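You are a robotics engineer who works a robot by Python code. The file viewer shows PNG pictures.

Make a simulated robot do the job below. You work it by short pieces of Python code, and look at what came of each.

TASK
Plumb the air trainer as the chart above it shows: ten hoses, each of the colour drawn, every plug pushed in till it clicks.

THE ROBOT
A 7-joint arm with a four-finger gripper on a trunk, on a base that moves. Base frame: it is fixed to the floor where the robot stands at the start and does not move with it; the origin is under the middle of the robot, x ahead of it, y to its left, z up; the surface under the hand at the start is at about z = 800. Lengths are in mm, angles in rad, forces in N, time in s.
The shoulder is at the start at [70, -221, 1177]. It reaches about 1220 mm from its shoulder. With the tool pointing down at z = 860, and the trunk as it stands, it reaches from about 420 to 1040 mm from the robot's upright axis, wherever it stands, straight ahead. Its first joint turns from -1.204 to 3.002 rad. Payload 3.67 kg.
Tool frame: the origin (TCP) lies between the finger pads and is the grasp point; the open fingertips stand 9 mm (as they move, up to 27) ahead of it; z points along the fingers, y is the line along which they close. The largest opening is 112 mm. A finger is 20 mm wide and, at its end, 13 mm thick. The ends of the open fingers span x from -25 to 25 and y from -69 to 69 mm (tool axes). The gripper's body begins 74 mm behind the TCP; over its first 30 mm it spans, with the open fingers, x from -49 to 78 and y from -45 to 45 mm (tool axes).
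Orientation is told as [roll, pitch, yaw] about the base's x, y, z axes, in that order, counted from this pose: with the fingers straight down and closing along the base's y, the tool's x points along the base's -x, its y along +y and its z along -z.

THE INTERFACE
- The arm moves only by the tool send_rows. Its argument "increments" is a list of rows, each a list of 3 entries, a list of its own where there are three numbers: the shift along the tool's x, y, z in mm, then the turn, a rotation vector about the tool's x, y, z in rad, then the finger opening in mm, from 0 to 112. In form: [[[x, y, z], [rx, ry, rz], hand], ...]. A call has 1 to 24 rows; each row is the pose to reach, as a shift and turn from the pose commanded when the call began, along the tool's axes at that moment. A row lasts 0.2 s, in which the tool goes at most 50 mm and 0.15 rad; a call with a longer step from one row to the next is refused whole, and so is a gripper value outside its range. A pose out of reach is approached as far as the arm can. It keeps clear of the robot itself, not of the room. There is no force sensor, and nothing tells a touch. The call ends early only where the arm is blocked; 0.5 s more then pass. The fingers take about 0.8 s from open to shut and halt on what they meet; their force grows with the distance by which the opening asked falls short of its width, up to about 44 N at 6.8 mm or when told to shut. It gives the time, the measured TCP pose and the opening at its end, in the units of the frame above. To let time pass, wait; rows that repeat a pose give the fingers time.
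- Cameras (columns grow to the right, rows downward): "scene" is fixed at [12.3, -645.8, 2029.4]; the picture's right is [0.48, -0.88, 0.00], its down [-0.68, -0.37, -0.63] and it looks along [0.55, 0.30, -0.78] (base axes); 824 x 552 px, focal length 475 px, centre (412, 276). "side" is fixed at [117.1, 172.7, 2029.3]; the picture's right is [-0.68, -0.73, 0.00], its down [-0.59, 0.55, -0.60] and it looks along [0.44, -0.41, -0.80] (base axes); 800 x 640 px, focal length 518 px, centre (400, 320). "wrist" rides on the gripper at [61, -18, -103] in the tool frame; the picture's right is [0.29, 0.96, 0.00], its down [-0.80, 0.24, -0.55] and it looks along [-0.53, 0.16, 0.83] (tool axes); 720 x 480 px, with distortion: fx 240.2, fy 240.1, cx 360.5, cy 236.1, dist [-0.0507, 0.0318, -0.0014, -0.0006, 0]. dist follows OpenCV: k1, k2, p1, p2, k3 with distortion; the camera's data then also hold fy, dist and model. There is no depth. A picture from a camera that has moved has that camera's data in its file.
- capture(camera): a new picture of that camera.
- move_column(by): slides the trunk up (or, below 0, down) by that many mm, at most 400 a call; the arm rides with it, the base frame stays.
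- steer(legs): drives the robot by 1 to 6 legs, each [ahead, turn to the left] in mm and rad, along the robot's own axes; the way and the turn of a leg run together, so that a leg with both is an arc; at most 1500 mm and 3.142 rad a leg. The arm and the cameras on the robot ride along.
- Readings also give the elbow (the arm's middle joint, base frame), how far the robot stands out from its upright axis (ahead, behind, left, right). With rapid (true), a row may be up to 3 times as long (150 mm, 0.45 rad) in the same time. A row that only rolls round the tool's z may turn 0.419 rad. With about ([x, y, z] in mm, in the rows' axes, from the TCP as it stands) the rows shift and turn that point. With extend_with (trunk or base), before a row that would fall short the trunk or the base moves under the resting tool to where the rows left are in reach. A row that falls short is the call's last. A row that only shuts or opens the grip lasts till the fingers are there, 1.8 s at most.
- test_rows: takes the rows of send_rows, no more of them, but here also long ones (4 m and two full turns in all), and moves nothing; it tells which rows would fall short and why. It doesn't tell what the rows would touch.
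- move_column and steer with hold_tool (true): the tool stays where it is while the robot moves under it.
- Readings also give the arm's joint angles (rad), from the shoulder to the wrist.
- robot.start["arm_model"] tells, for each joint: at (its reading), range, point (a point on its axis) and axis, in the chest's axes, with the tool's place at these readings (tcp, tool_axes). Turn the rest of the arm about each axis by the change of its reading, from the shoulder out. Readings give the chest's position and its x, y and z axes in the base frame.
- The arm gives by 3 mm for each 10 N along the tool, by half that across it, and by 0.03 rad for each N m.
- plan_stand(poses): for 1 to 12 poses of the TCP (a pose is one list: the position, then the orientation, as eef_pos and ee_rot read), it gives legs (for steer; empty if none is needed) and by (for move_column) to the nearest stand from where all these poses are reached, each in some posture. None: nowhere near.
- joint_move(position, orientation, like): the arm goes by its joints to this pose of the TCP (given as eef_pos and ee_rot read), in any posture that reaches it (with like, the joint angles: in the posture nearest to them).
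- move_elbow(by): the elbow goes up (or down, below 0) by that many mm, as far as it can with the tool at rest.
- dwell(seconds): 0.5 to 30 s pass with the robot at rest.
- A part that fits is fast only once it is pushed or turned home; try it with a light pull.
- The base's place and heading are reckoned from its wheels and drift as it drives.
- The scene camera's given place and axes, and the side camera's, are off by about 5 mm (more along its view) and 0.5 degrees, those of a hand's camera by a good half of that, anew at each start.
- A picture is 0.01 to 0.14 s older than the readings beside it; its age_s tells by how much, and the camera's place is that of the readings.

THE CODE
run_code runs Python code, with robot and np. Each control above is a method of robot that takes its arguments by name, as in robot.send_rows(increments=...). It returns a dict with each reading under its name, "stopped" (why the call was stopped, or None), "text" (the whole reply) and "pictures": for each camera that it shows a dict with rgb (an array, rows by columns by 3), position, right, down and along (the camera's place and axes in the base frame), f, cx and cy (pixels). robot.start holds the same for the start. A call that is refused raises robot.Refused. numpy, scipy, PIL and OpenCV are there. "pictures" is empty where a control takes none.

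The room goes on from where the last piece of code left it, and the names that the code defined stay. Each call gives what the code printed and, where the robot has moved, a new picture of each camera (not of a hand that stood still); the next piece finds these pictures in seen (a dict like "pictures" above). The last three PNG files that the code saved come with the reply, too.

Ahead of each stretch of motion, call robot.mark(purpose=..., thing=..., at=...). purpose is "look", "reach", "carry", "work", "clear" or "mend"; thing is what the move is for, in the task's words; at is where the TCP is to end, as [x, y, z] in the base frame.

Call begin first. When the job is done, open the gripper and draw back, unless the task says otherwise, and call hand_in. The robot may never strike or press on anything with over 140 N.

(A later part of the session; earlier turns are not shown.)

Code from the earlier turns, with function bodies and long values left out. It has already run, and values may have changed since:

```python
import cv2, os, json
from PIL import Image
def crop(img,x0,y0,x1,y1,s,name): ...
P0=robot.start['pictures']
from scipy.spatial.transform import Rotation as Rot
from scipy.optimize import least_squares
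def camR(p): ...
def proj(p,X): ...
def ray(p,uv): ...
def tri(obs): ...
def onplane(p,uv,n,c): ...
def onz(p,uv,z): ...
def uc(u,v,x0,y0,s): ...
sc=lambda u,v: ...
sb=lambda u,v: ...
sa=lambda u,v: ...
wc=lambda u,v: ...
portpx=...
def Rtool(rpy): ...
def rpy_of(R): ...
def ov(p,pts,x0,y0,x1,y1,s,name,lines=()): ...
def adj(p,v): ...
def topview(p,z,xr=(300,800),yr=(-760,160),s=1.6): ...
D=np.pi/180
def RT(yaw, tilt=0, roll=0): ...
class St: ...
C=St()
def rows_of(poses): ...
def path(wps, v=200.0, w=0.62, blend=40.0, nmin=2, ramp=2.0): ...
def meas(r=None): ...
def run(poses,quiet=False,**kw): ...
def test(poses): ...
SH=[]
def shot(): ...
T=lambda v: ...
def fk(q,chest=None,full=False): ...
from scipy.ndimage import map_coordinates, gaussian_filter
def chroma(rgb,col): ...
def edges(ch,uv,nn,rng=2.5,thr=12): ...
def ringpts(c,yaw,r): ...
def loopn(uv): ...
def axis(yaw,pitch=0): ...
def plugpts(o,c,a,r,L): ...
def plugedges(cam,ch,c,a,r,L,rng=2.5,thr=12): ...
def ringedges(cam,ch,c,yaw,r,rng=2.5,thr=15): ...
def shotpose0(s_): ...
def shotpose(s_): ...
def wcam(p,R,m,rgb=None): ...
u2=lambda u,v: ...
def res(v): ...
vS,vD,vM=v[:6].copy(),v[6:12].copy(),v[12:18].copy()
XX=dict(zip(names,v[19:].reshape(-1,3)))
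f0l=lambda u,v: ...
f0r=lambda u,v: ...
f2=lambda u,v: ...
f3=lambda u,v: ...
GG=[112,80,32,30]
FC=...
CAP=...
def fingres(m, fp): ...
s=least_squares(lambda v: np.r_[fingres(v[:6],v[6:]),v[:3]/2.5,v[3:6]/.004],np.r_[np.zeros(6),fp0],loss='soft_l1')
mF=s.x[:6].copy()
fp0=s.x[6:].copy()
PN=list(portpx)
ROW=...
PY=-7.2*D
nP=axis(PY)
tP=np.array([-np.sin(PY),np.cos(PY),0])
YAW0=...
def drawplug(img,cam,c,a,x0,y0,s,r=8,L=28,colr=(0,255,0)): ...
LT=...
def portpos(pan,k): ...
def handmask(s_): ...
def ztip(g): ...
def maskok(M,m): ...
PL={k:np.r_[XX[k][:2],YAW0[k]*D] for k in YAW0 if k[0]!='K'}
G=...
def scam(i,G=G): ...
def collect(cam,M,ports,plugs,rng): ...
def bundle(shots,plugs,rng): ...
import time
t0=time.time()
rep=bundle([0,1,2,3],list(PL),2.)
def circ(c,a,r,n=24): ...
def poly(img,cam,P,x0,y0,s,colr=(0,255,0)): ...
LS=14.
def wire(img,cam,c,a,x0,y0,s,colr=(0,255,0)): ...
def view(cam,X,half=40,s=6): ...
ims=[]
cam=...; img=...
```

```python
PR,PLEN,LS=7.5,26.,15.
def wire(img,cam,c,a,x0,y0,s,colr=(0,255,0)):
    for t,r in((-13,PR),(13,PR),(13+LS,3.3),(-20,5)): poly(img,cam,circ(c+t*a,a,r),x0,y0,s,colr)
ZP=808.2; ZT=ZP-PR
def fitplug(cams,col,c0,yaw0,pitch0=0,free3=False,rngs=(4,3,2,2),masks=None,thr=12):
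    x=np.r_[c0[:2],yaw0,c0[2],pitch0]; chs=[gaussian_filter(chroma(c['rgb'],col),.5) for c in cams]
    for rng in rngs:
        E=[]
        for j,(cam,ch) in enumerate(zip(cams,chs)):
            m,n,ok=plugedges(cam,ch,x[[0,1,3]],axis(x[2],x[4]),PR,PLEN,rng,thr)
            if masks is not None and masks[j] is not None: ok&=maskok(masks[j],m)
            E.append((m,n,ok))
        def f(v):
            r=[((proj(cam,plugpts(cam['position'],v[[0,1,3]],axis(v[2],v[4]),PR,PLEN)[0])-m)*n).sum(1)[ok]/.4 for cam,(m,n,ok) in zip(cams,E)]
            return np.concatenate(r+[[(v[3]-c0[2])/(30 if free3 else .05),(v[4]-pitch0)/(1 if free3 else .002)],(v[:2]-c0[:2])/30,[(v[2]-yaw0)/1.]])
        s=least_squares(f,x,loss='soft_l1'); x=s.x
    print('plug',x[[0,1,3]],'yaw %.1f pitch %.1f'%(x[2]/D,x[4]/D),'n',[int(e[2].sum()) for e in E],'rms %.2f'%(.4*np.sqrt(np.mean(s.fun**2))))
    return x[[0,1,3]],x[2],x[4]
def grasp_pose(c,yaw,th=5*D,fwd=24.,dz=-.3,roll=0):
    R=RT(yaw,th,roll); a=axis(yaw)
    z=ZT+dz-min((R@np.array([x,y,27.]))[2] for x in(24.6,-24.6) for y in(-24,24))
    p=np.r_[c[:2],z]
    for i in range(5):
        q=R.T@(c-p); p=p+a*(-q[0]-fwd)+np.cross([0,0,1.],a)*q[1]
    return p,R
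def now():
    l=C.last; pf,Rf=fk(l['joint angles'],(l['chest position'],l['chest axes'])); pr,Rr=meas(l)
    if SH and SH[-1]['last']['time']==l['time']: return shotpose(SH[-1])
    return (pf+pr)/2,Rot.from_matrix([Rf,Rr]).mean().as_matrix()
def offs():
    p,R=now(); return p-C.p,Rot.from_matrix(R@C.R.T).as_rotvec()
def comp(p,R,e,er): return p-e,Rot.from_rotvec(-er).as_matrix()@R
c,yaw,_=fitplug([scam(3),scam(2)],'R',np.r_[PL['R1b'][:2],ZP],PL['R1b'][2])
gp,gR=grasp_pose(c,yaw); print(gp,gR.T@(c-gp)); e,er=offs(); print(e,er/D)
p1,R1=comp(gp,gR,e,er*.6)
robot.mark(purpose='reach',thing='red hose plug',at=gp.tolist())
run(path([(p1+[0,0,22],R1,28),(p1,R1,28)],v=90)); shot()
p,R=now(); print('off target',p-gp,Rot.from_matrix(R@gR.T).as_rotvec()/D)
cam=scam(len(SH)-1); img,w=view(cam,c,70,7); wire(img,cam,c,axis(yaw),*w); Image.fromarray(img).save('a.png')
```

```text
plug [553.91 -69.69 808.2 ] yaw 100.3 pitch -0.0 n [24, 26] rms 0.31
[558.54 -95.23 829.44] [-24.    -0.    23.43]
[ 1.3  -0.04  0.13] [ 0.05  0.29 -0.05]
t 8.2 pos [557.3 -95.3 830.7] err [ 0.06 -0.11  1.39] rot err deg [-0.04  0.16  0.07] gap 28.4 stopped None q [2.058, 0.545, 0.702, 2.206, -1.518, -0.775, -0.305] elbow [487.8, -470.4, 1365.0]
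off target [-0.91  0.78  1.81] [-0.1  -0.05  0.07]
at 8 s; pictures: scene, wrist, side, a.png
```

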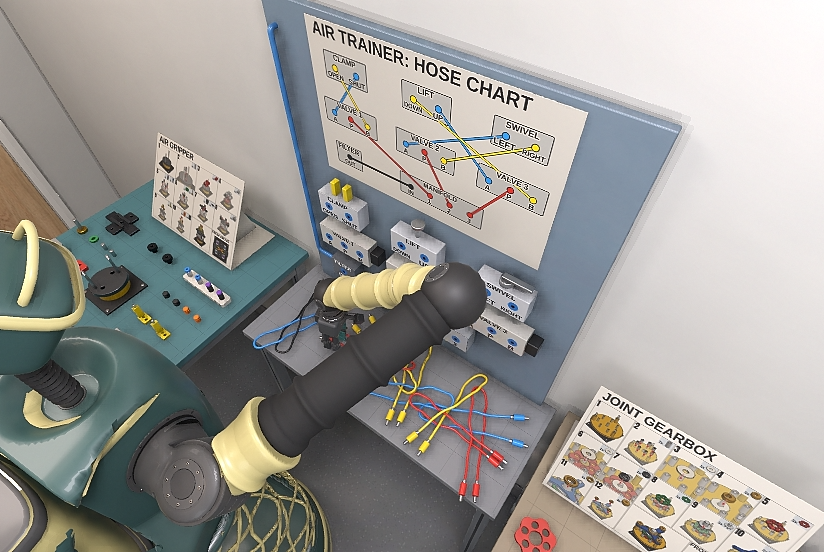

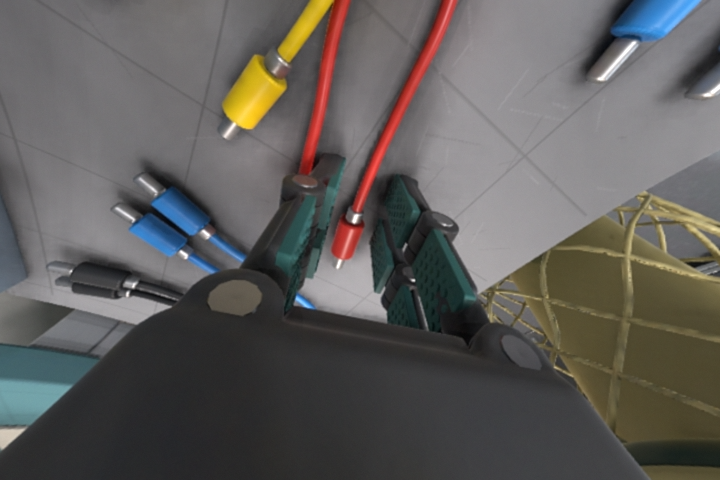

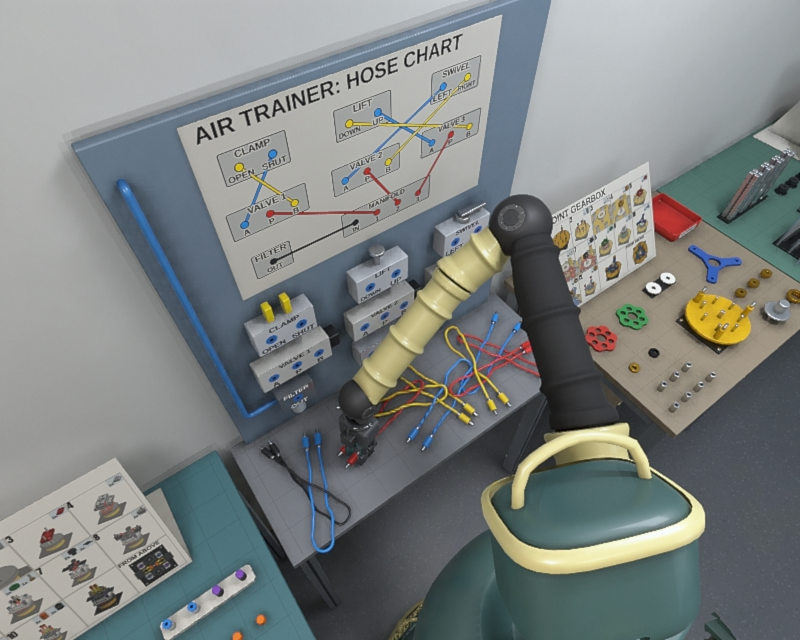

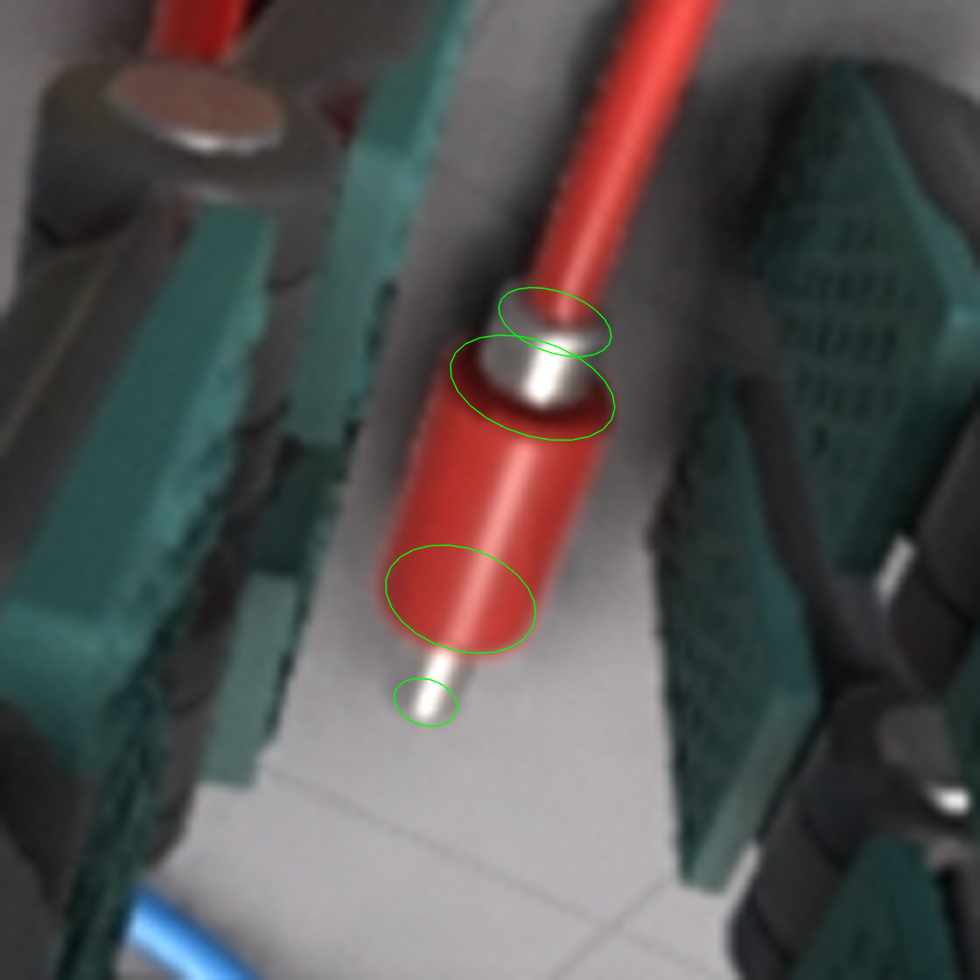

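```python
def fitdims(items):
    # items: (name, shots)
    x=np.r_[7.7,26,ZP,np.concatenate([PL[k] for k,_ in items])]
    cams={i:scam(i) for _,sh in items for i in sh}; Ms={i:handmask(SH[i]) for i in cams}
    for rng in(3,2,2):
        E=[]
        for j,(k,sh) in enumerate(items):
            q=x[3+3*j:6+3*j]
            for i in sh:
                m,n,ok=plugedges(cams[i],gaussian_filter(chroma(cams[i]['rgb'],k[0]),.4),np.r_[q[:2],x[2]],axis(q[2]),x[0],x[1],rng); E.append((j,i,m,n,ok&maskok(Ms[i],m)))
        f=lambda v: np.concatenate([((proj(cams[i],plugpts(cams[i]['position'],np.r_[v[3+3*j:5+3*j],v[2]],axis(v[5+3*j]),v[0],v[1])[0])-m)*n).sum(1)[ok]/.4 for j,i,m,n,ok in E])
        s=least_squares(f,x,loss='soft_l1'); x=s.x
    print(x[:3],x[3:].reshape(-1,3)*[1,1,1/D],.4*np.sqrt(np.mean(s.fun**2)))
fitdims([('R1b',[3,4]),('Y1b',[3,4])]); fitdims([('Y1b',[4,2])]); fitdims([('R1b',[4,2])]); fitdims([('B1a',[4,3]),('B1b',[4,3])]);fitdims([('R1b',[2,3,4]),('Y1b',[2,3,4]),('B1a',[2,4,3]),('B1b',[2,4,3])])
crop(SH[4]['pic']['rgb'],30,230,210,330,8,'a.png')
crop(SH[4]['pic']['rgb'],570,0,720,110,8,'b.png')
```

```text
[  7.68  26.   809.19] [[ 554.42  -70.38  100.14]
 [ 625.49 -123.91   67.91]] 0.3223273657367182
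[  7.67  25.7  810.  ] [[ 625.29 -124.2    68.12]] 0.46167545103733326
[  7.76  25.43 807.8 ] [[554.09 -69.22 100.11]] 0.3034342389951382
[  7.8   27.15 808.8 ] [[666.2  -11.07 -28.43]
 [653.06 -38.92 -31.26]] 0.2376713511431893
[  7.71  26.61 808.57] [[ 554.26  -69.96  100.12]
 [ 625.7  -123.75   68.04]
 [ 666.47  -10.87  -28.29]
 [ 653.21  -38.78  -31.29]] 0.4275205517436831
at 8 s; pictures: a.png, b.png
```

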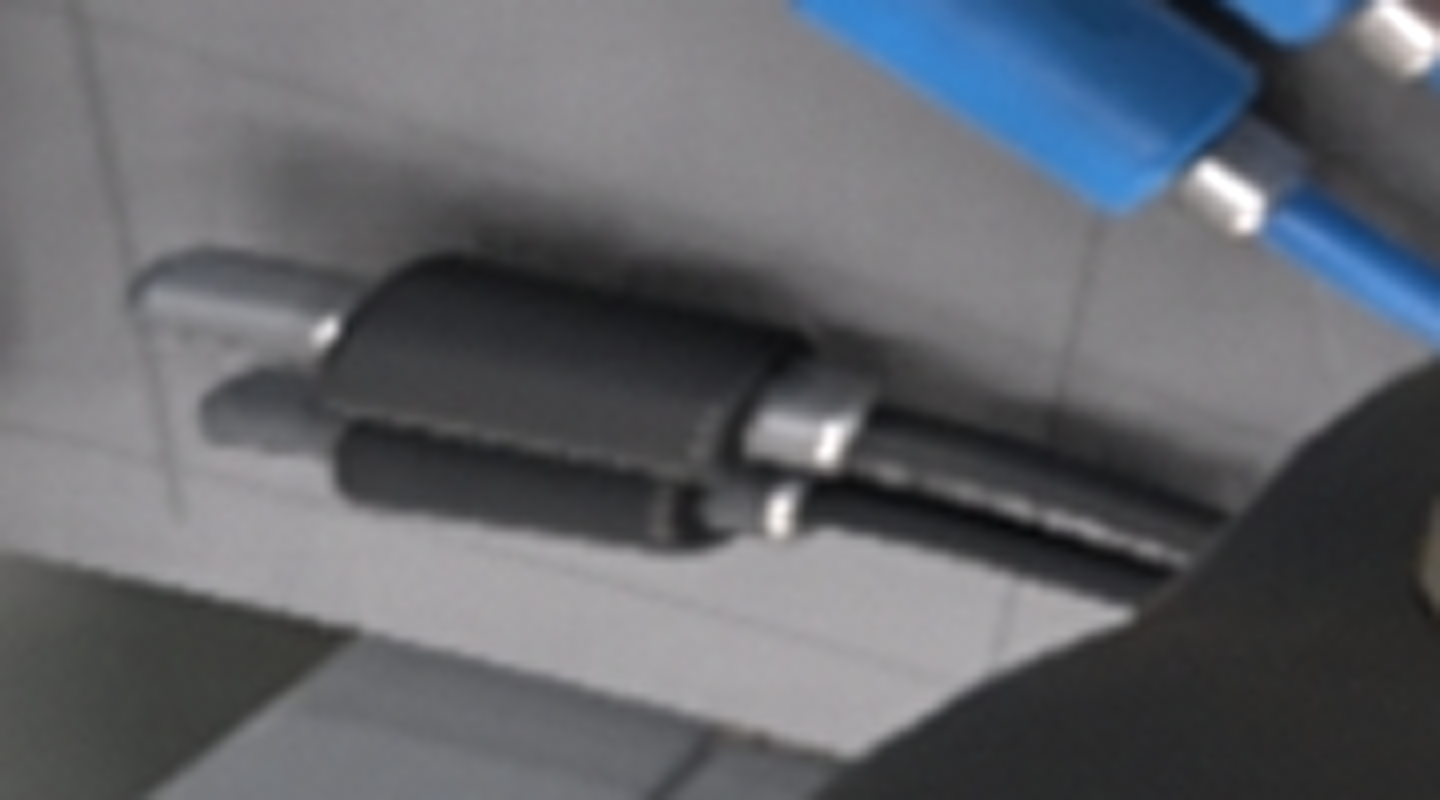

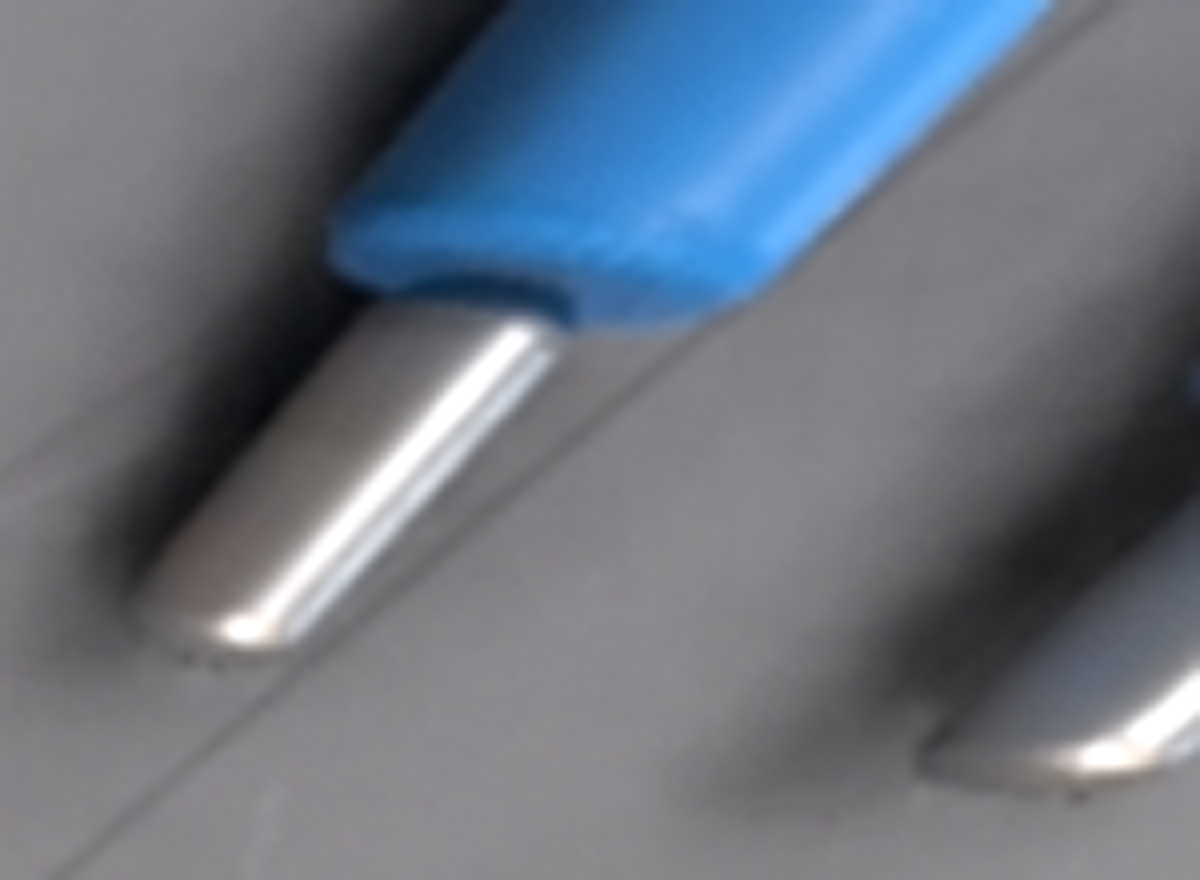

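```python
PR=7.7; ZP=808.5; ZT=800.8
c=np.array([554.3,-70.1,ZP]); yaw=100.1*D
gp,gR=grasp_pose(c,yaw); e,er=offs(); p1,R1=comp(gp,gR,e,er)
run([(p1,R1,22),(p1,R1,6)]); shot()
p,R=now(); print('off target',p-gp,Rot.from_matrix(R@gR.T).as_rotvec()/D, R.T@(c-p))
cam=scam(len(SH)-1); img,w=view(cam,c,70,7); i2=img.copy(); wire(img,cam,c,axis(yaw),*w); Image.fromarray(np.hstack([i2[:,150:850],img[:,150:850]])).save('a.png')
```

```text
t 9.1 pos [558.2 -96.4 830.3] err [-0.25 -0.03  2.7 ] rot err deg [-0.19  0.1  -0.19] gap 16.0 stopped None q [2.056, 0.545, 0.7, 2.201, -1.52, -0.773, -0.3] elbow [487.4, -468.6, 1365.2]
off target [0.3  0.15 0.48] [-0.09 -0.06 -0.24] [-23.91   0.45  23.65]
at 9 s; pictures: scene, wrist, side, a.png
```

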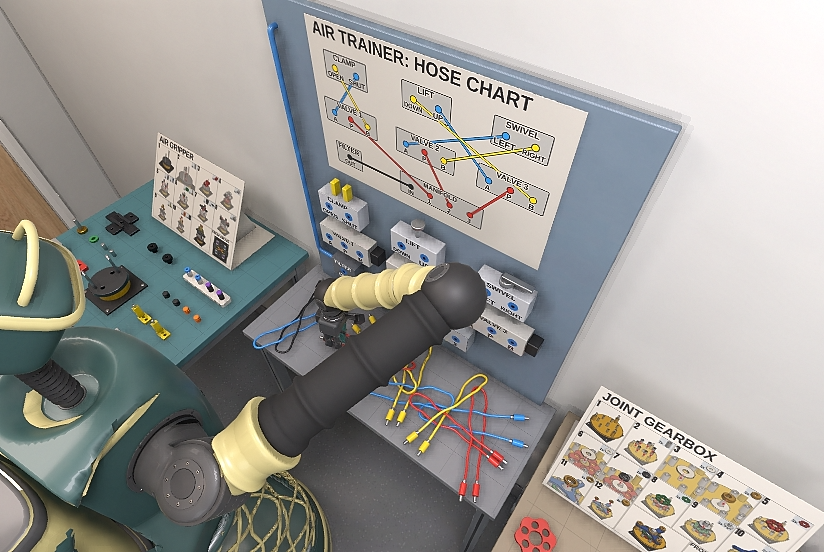

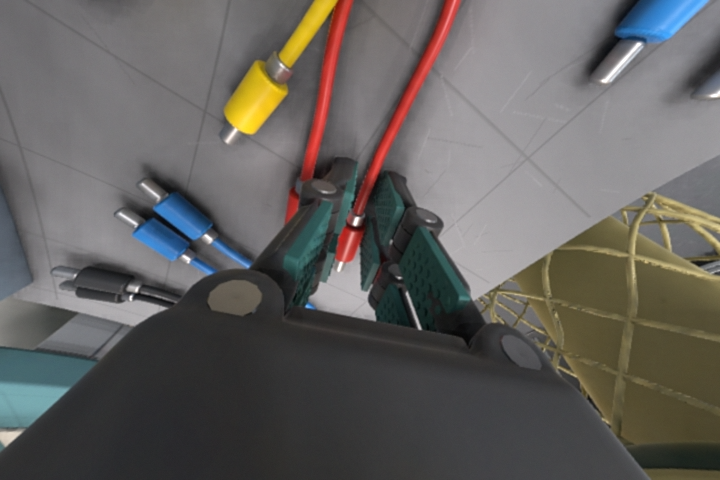

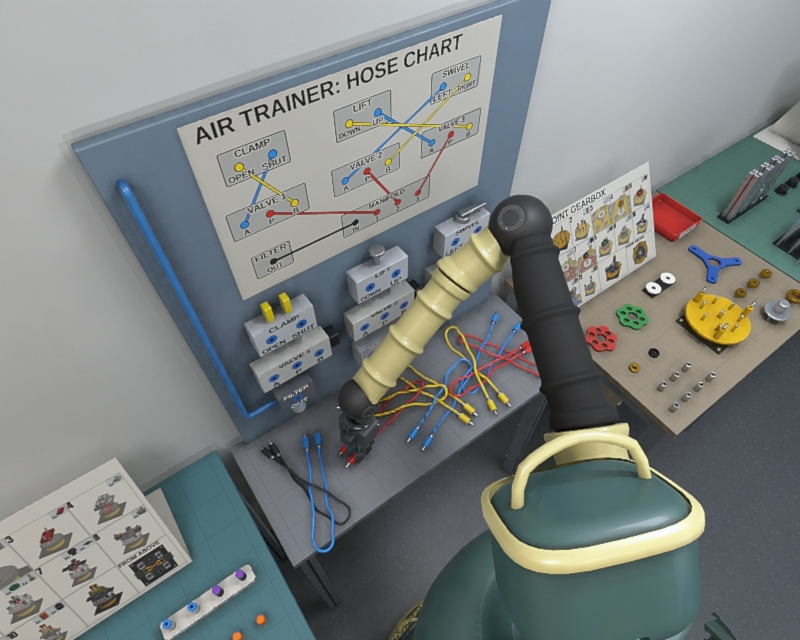

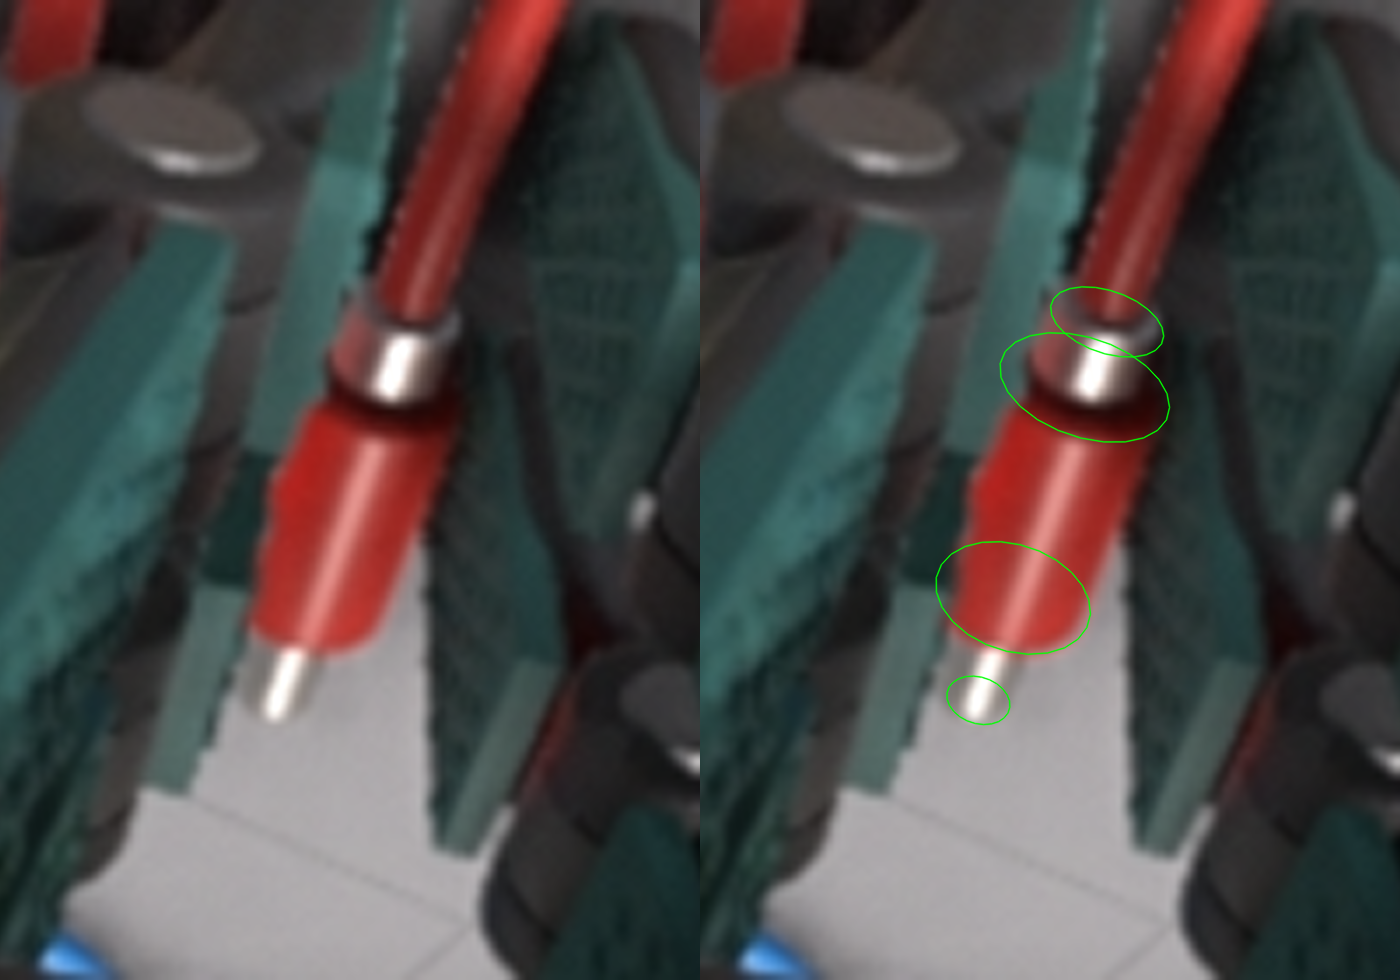

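```python
H=St()
def hold(c,a):
    p,R=now(); H.c=R.T@(c-p); H.c[1]=0; H.a=R.T@a; H.a[1]=0; H.a/=np.linalg.norm(H.a); H.th=np.arctan2(H.a[2],-H.a[0]); print('held',H.c,H.th/D)
hold(c,axis(yaw))
def ins_pose(k,d,tilt=7*D,port=None):
    # d: how far the stem's tip is past the port's face
    n=axis(G['pan'][0]); R=RT(G['pan'][0],tilt); P=portpos(G['pan'],k) if port is None else port
    tip=H.c+H.a*(PLEN/2+LS)
    return P+n*d-R@tip,R
for d in(-25,-15,-8,0):
    p,R=ins_pose('M1',d); cam=wcam(p,R,G['m']); print(d,p,proj(cam,portpos(G['pan'],'M1')),proj(cam,p+R@(H.c+H.a*28)))
p,R=ins_pose('M1',-14); n=axis(G['pan'][0])
robot.mark(purpose='carry',thing='red hose plug to MANIFOLD 1',at=p.tolist())
wps=[(C.p+[0,0,70],C.R,6),((565,-200,975),RT(45*D,6*D),6),(p-n*50+[0,0,6],R,6),(p,R,6)]
ps_=path(wps,v=170); print(len(ps_)); run(ps_); shot()
cam=scam(len(SH)-1); p,R=now()
img,w=view(cam,p+R@(H.c+H.a*20),70,7); i2=img.copy(); wire(img,cam,p+R@H.c,R@H.a,*w)
for r in(4.5,12): poly(img,cam,circ(portpos(G['pan'],'M1'),n,r),*w)
Image.fromarray(np.hstack([i2[:,150:850],img[:,150:850]])).save('a.png')
```

```text
held [-23.91   0.    23.65] 4.895961436383728
-25 [ 592.19 -299.68  967.87] [330.72 288.87] [337.95 268.32]
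-15 [ 602.11 -300.98  967.87] [333.46 281.09] [337.95 268.32]
-8 [ 609.05 -301.89  967.87] [335.49 275.31] [337.95 268.32]
0 [ 616.98 -302.94  967.87] [337.95 268.32] [337.95 268.32]
21
t 13.9 pos [ 603.2 -302.8  966.5] err [ 0.1  -1.69 -1.37] rot err deg [-0.2   0.21 -0.09] gap 16.0 stopped None q [2.513, 0.843, 0.417, 2.217, -1.393, -0.93, 1.136] elbow [306.4, -601.5, 1444.6]
at 14 s; pictures: scene, wrist, side, a.png
```

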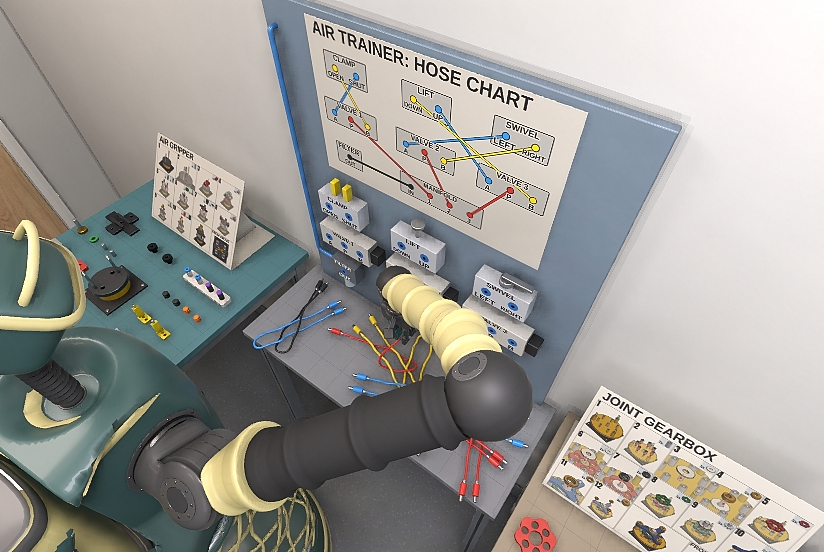

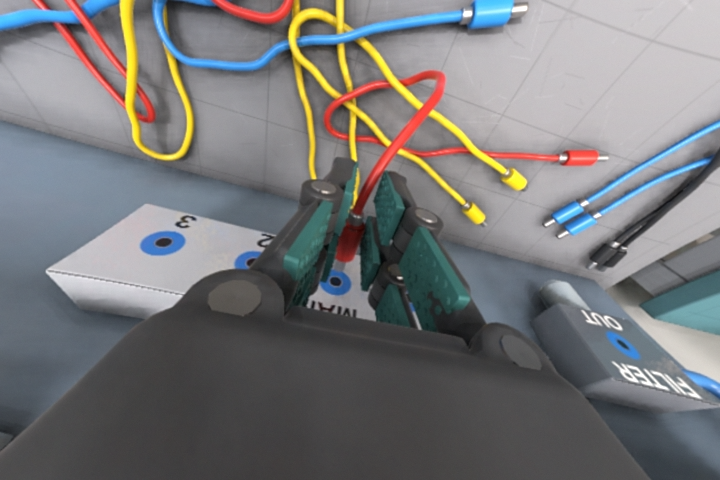

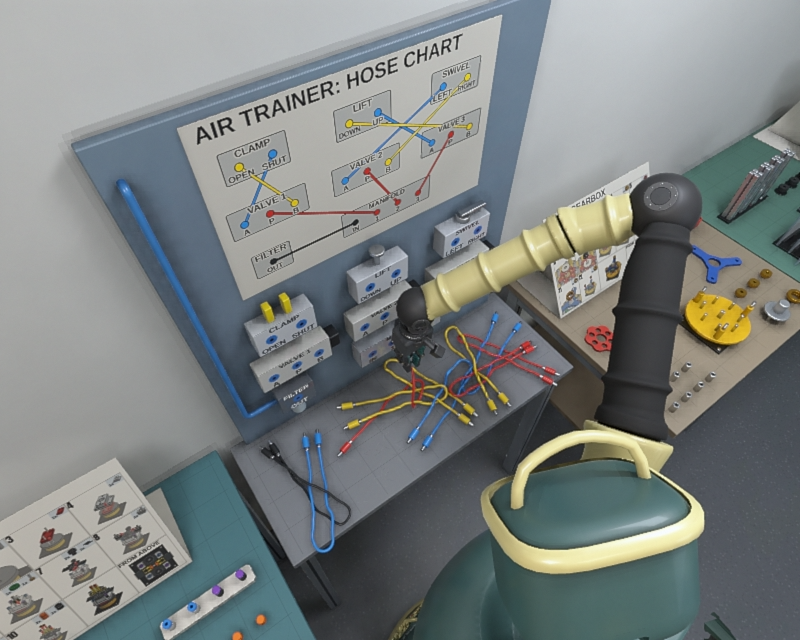

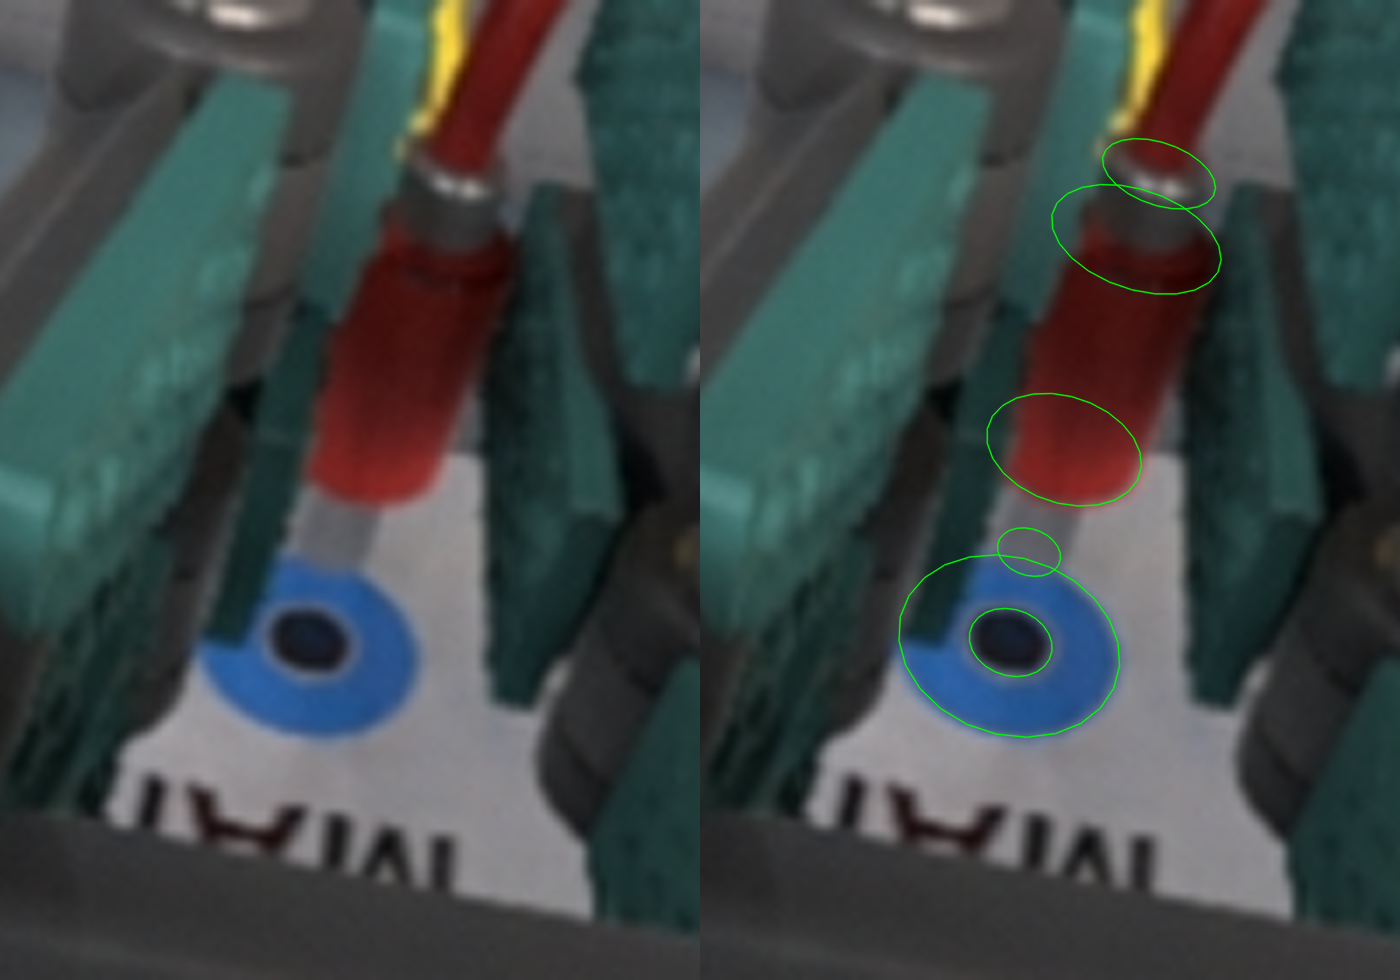

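```python
G['dim'][2]=12.0
def locate(i,ports=None,verbose=True):
    s_=SH[i]; p,R=shotpose(s_); M=handmask(s_); ch=gaussian_filter(chroma(s_['pic']['rgb'],'B'),.4); d=np.zeros(7)
    mk=lambda d: wcam(p+d[:3],Rot.from_rotvec(d[3:6]).as_matrix()@R,G['m'],s_['pic']['rgb'])
    for rng in(3,2,1.5):
        cam=mk(d); O=[]
        for k in (ports or PN):
            c=portpos(G['pan'],k); v=c-cam['position']
            if v@cam['along']<30 or abs(v@nP)/np.linalg.norm(v)<.2 or np.linalg.norm(v)>2.2*(v@cam['along']): continue
            m,n,ok=ringedges(cam,ch,c,G['pan'][0],12.,rng,25); ok&=maskok(M,m)
            if ok.sum()>=10: O.append((k,m,n,ok))
        def f(d): return np.concatenate([(((proj(mk(d),ringpts(portpos(G['pan'],k),G['pan'][0],12.))-m)*n).sum(1)[ok]+d[6])/.5 for k,m,n,ok in O]+[d[:3]/.8,d[3:6]/.0012,[d[6]/.2]])
        s=least_squares(f,d,loss='cauchy'); d=s.x
    if verbose: print('locate',d[:3],d[3:6]/D,'bias %.2f'%d[6],[(k,int(ok.sum())) for k,m,n,ok in O],'rms %.2f'%(.5*np.sqrt(np.mean(s.fun**2))))
    G['dS'][i]=d[:6]
    return p+d[:3],Rot.from_rotvec(d[3:6]).as_matrix()@R
def tipstate(k,p,R):
    n=axis(G['pan'][0]); t=np.cross([0,0,1.],n); q=p+R@(H.c+H.a*(PLEN/2+LS))-portpos(G['pan'],k); a=R@H.a
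    print('tip vs',k,'depth %.1f left %.1f up %.1f'%(q@n,q@t,q[2]),'| axis left %.1f up %.1f deg'%(np.arcsin(a@t)/D,np.arcsin(a[2])/D))
def look(k,name='a.png'):
    cam=scam(len(SH)-1); p,R=now(); d=G['dS'].get(len(SH)-1,np.zeros(6)); p=p+d[:3]; R=Rot.from_rotvec(d[3:]).as_matrix()@R
    img,w=view(cam,p+R@(H.c+H.a*10),55,8); i2=img.copy(); wire(img,cam,p+R@H.c,R@H.a,*w)
    for r in(4.5,12): poly(img,cam,circ(portpos(G['pan'],k),axis(G['pan'][0]),r),*w)
    o=np.hstack([i2[:,150:730],img[:,150:730]]); o=(255*(o/255.)**.75).astype(np.uint8)
    if name: Image.fromarray(o).save(name)
    return o
p,R=locate(len(SH)-1); tipstate('M1',p,R)
e=p-C.p; er=Rot.from_matrix(R@C.R.T).as_rotvec(); print(e,er/D)
robot.mark(purpose='work',thing='red hose plug into MANIFOLD 1',at=ins_pose('M1',15)[0].tolist())
run([(*comp(*ins_pose('M1',d),e,er),6) for d in(-10,-5,-1,3,7)]); shot()
p,R=locate(len(SH)-1); tipstate('M1',p,R); look('M1');
```

```text
locate [ 0.39  0.45 -0.47] [-0.02  0.01 -0.11] bias -0.05 [('OUT', 28), ('M1', 16), ('M3', 28)] rms 0.21
tip vs M1 depth -12.6 left -0.8 up -1.9 | axis left -0.2 up 1.9 deg
[ 1.43 -0.65 -1.67] [-0.25  0.23 -0.22]
t 15.2 pos [ 622.4 -302.4  968.7] err [-0.08  0.81 -0.84] rot err deg [-0.09  0.16 -0.32] gap 16.0 stopped None q [2.496, 0.833, 0.429, 2.173, -1.367, -0.922, 1.101] elbow [313.9, -594.5, 1442.5]
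locate [-0.04  0.17 -0.83] [ 0.01  0.   -0.11] bias -0.01 [('OUT', 28), ('M3', 28)] rms 0.20
tip vs M1 depth 5.8 left 0.3 up 0.5 | axis left -0.2 up 2.1 deg
at 15 s; pictures: scene, wrist, side, a.png
```

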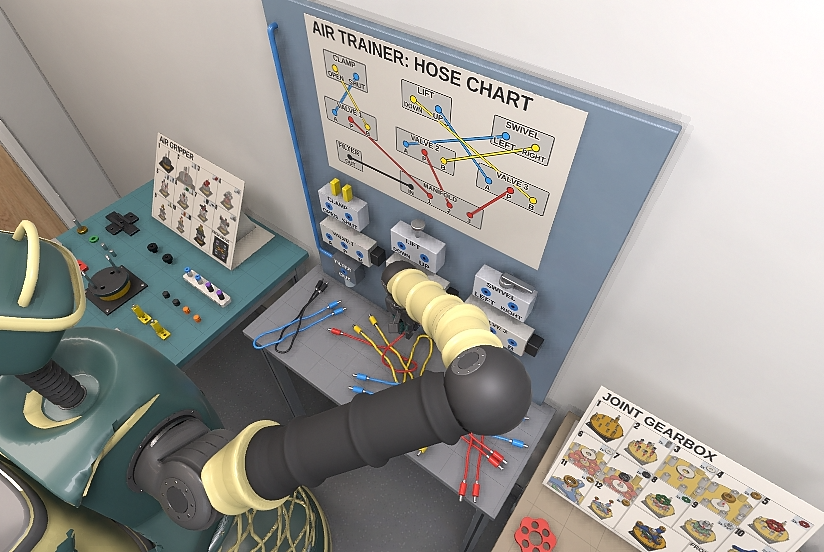

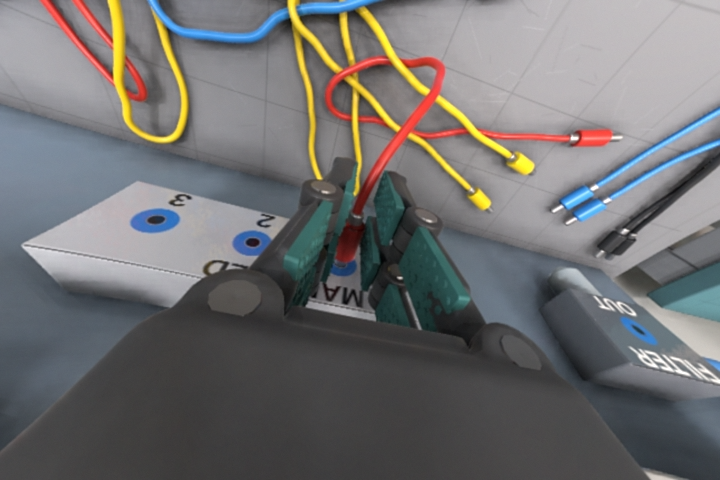

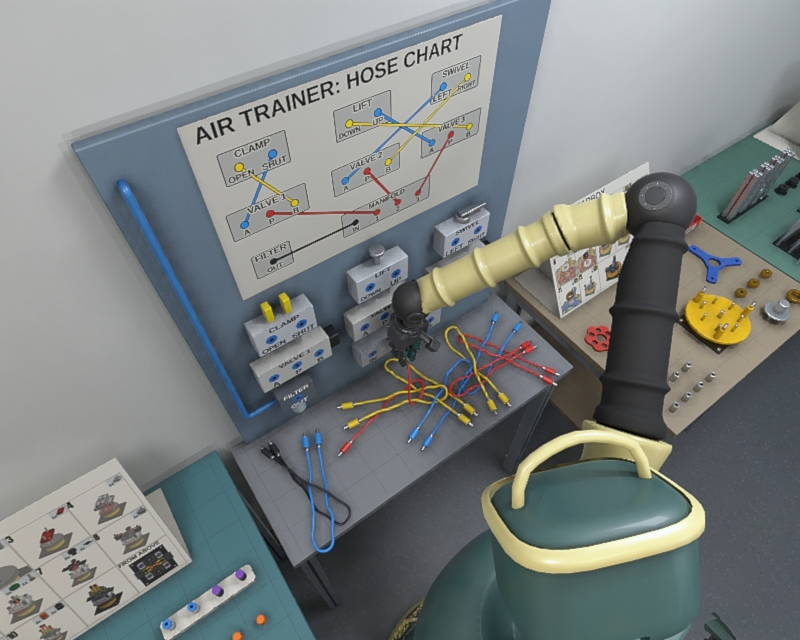

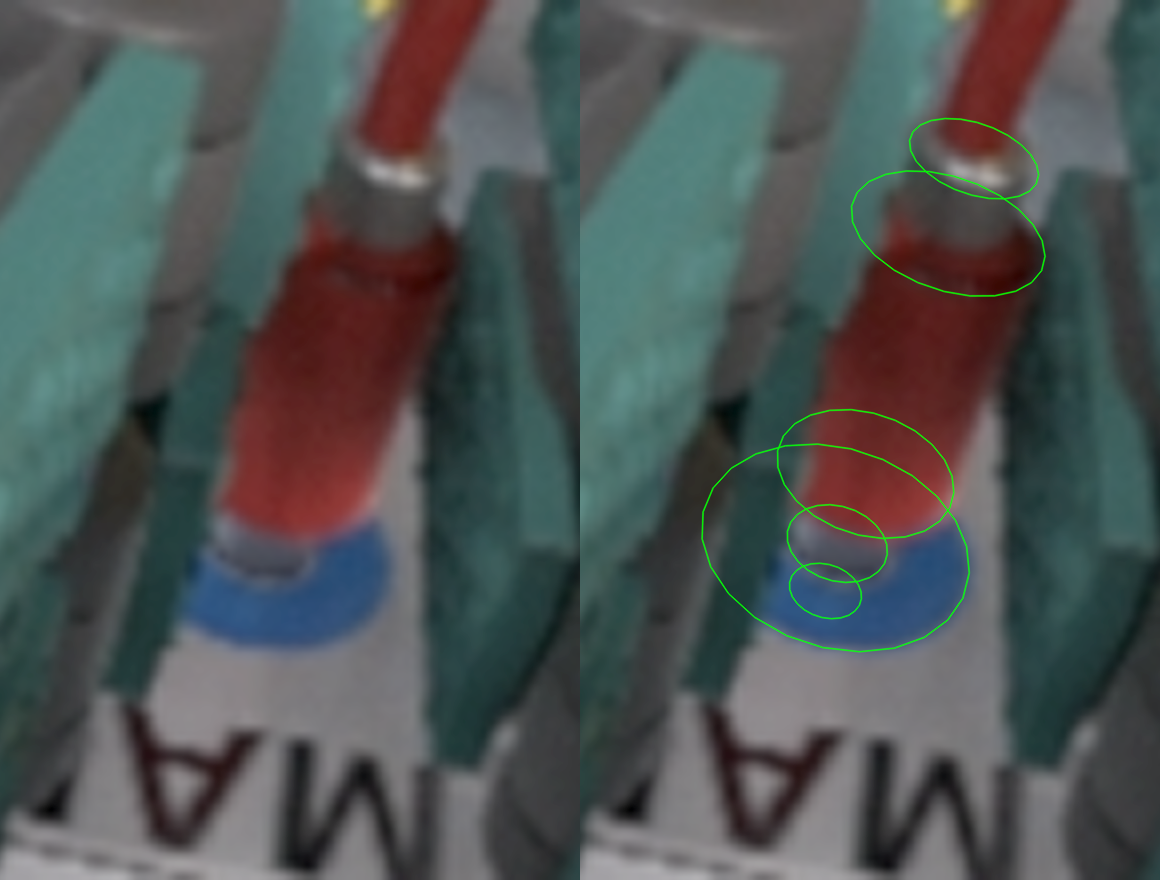

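```python
run([(*comp(*ins_pose('M1',d),e,er),6) for d in(11,14,17,19)]); shot()
p,R=locate(len(SH)-1); tipstate('M1',p,R); look('M1');
```

```text
t 16.5 pos [ 630.1 -304.7  969.9] err [-4.28  0.07  0.36] rot err deg [ 0.11  0.83 -0.25] gap 16.0 stopped None q [2.482, 0.824, 0.436, 2.147, -1.339, -0.927, 1.072] elbow [319.1, -593.7, 1444.2]
locate [ 0.48  0.33 -0.49] [-0.   0.  -0.1] bias -0.04 [('OUT', 28), ('M3', 28)] rms 0.21
tip vs M1 depth 13.2 left 0.4 up 0.6 | axis left -0.1 up 1.4 deg
at 17 s; pictures: scene, wrist, side, a.png
```

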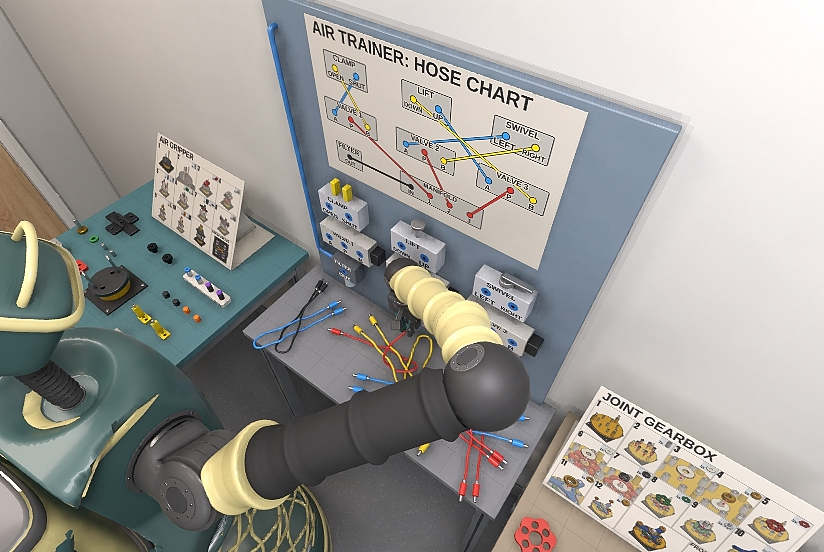

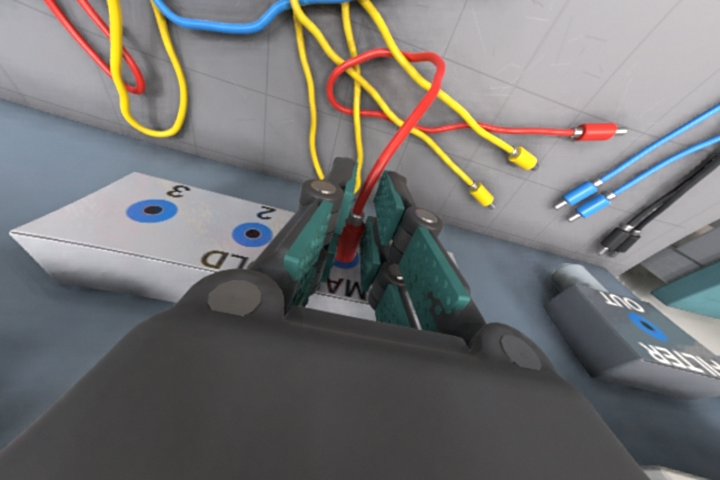

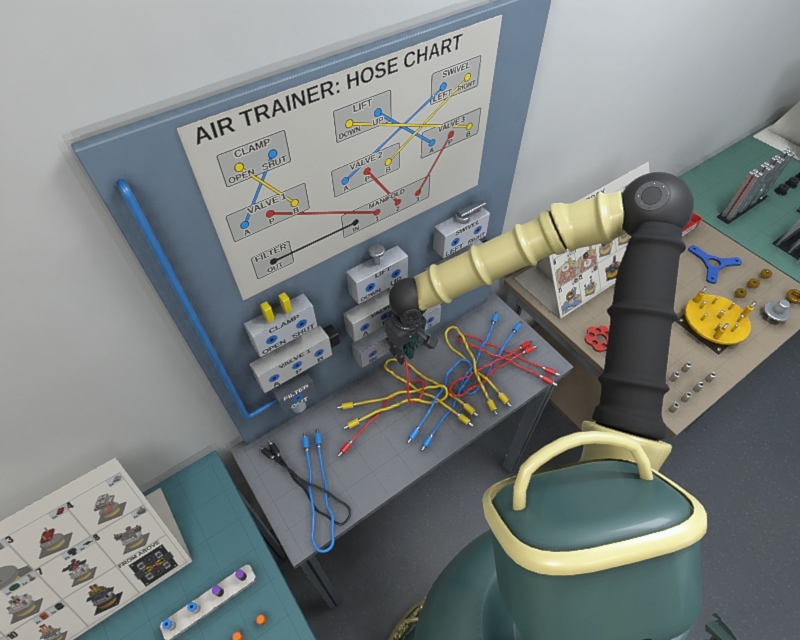

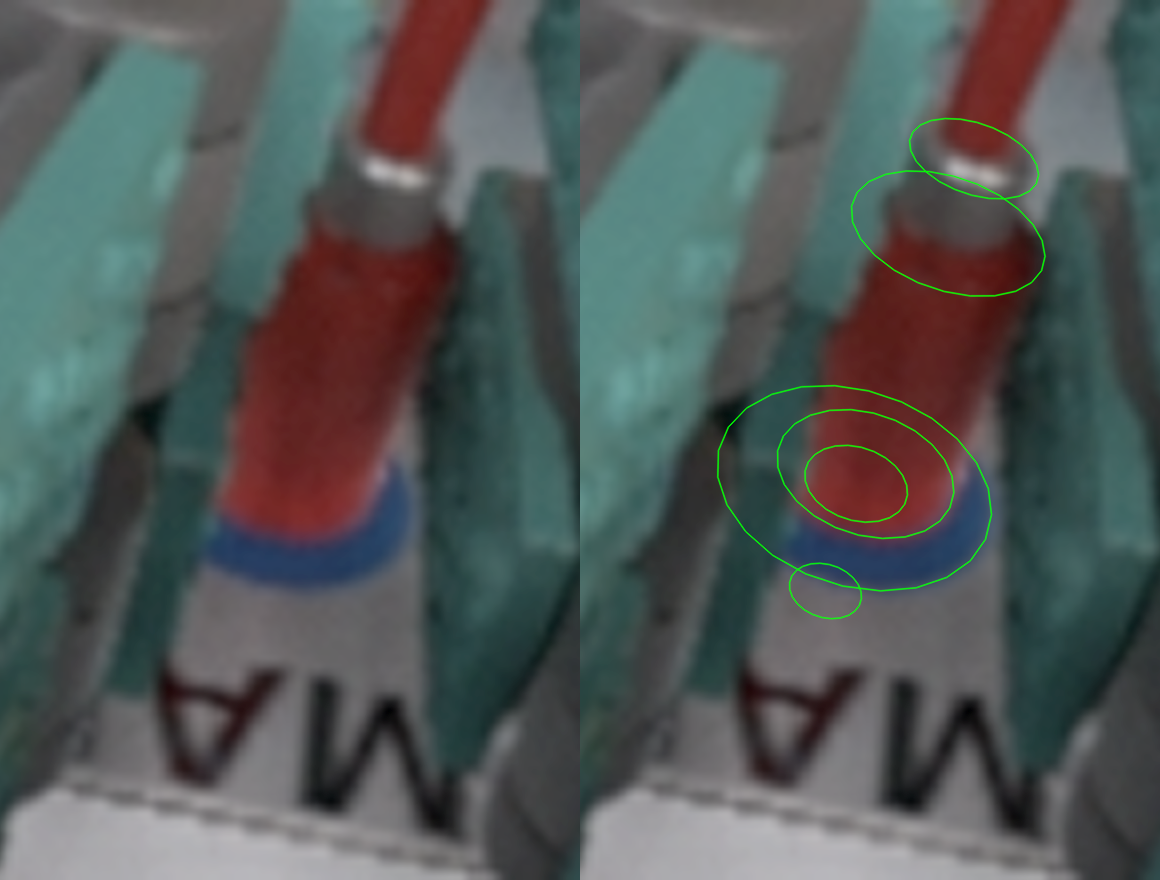

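```python
run([(*comp(*ins_pose('M1',d),e,er),6) for d in(20.5,21.5)]); shot()
p,R=locate(len(SH)-1); tipstate('M1',p,R); look('M1');
```

```text
t 17.0 pos [ 630.1 -304.8  970. ] err [-6.76  0.3   0.46] rot err deg [ 0.31  1.03 -0.12] gap 16.0 stopped None q [2.48, 0.824, 0.436, 2.145, -1.335, -0.927, 1.068] elbow [317.7, -595.3, 1445.4]
locate [ 0.72  0.09 -0.3 ] [-0.02  0.   -0.07] bias -0.03 [('OUT', 28), ('M3', 28)] rms 0.21
tip vs M1 depth 13.4 left 0.3 up 0.5 | axis left -0.0 up 1.2 deg
at 17 s; pictures: scene, wrist, side, a.png
```

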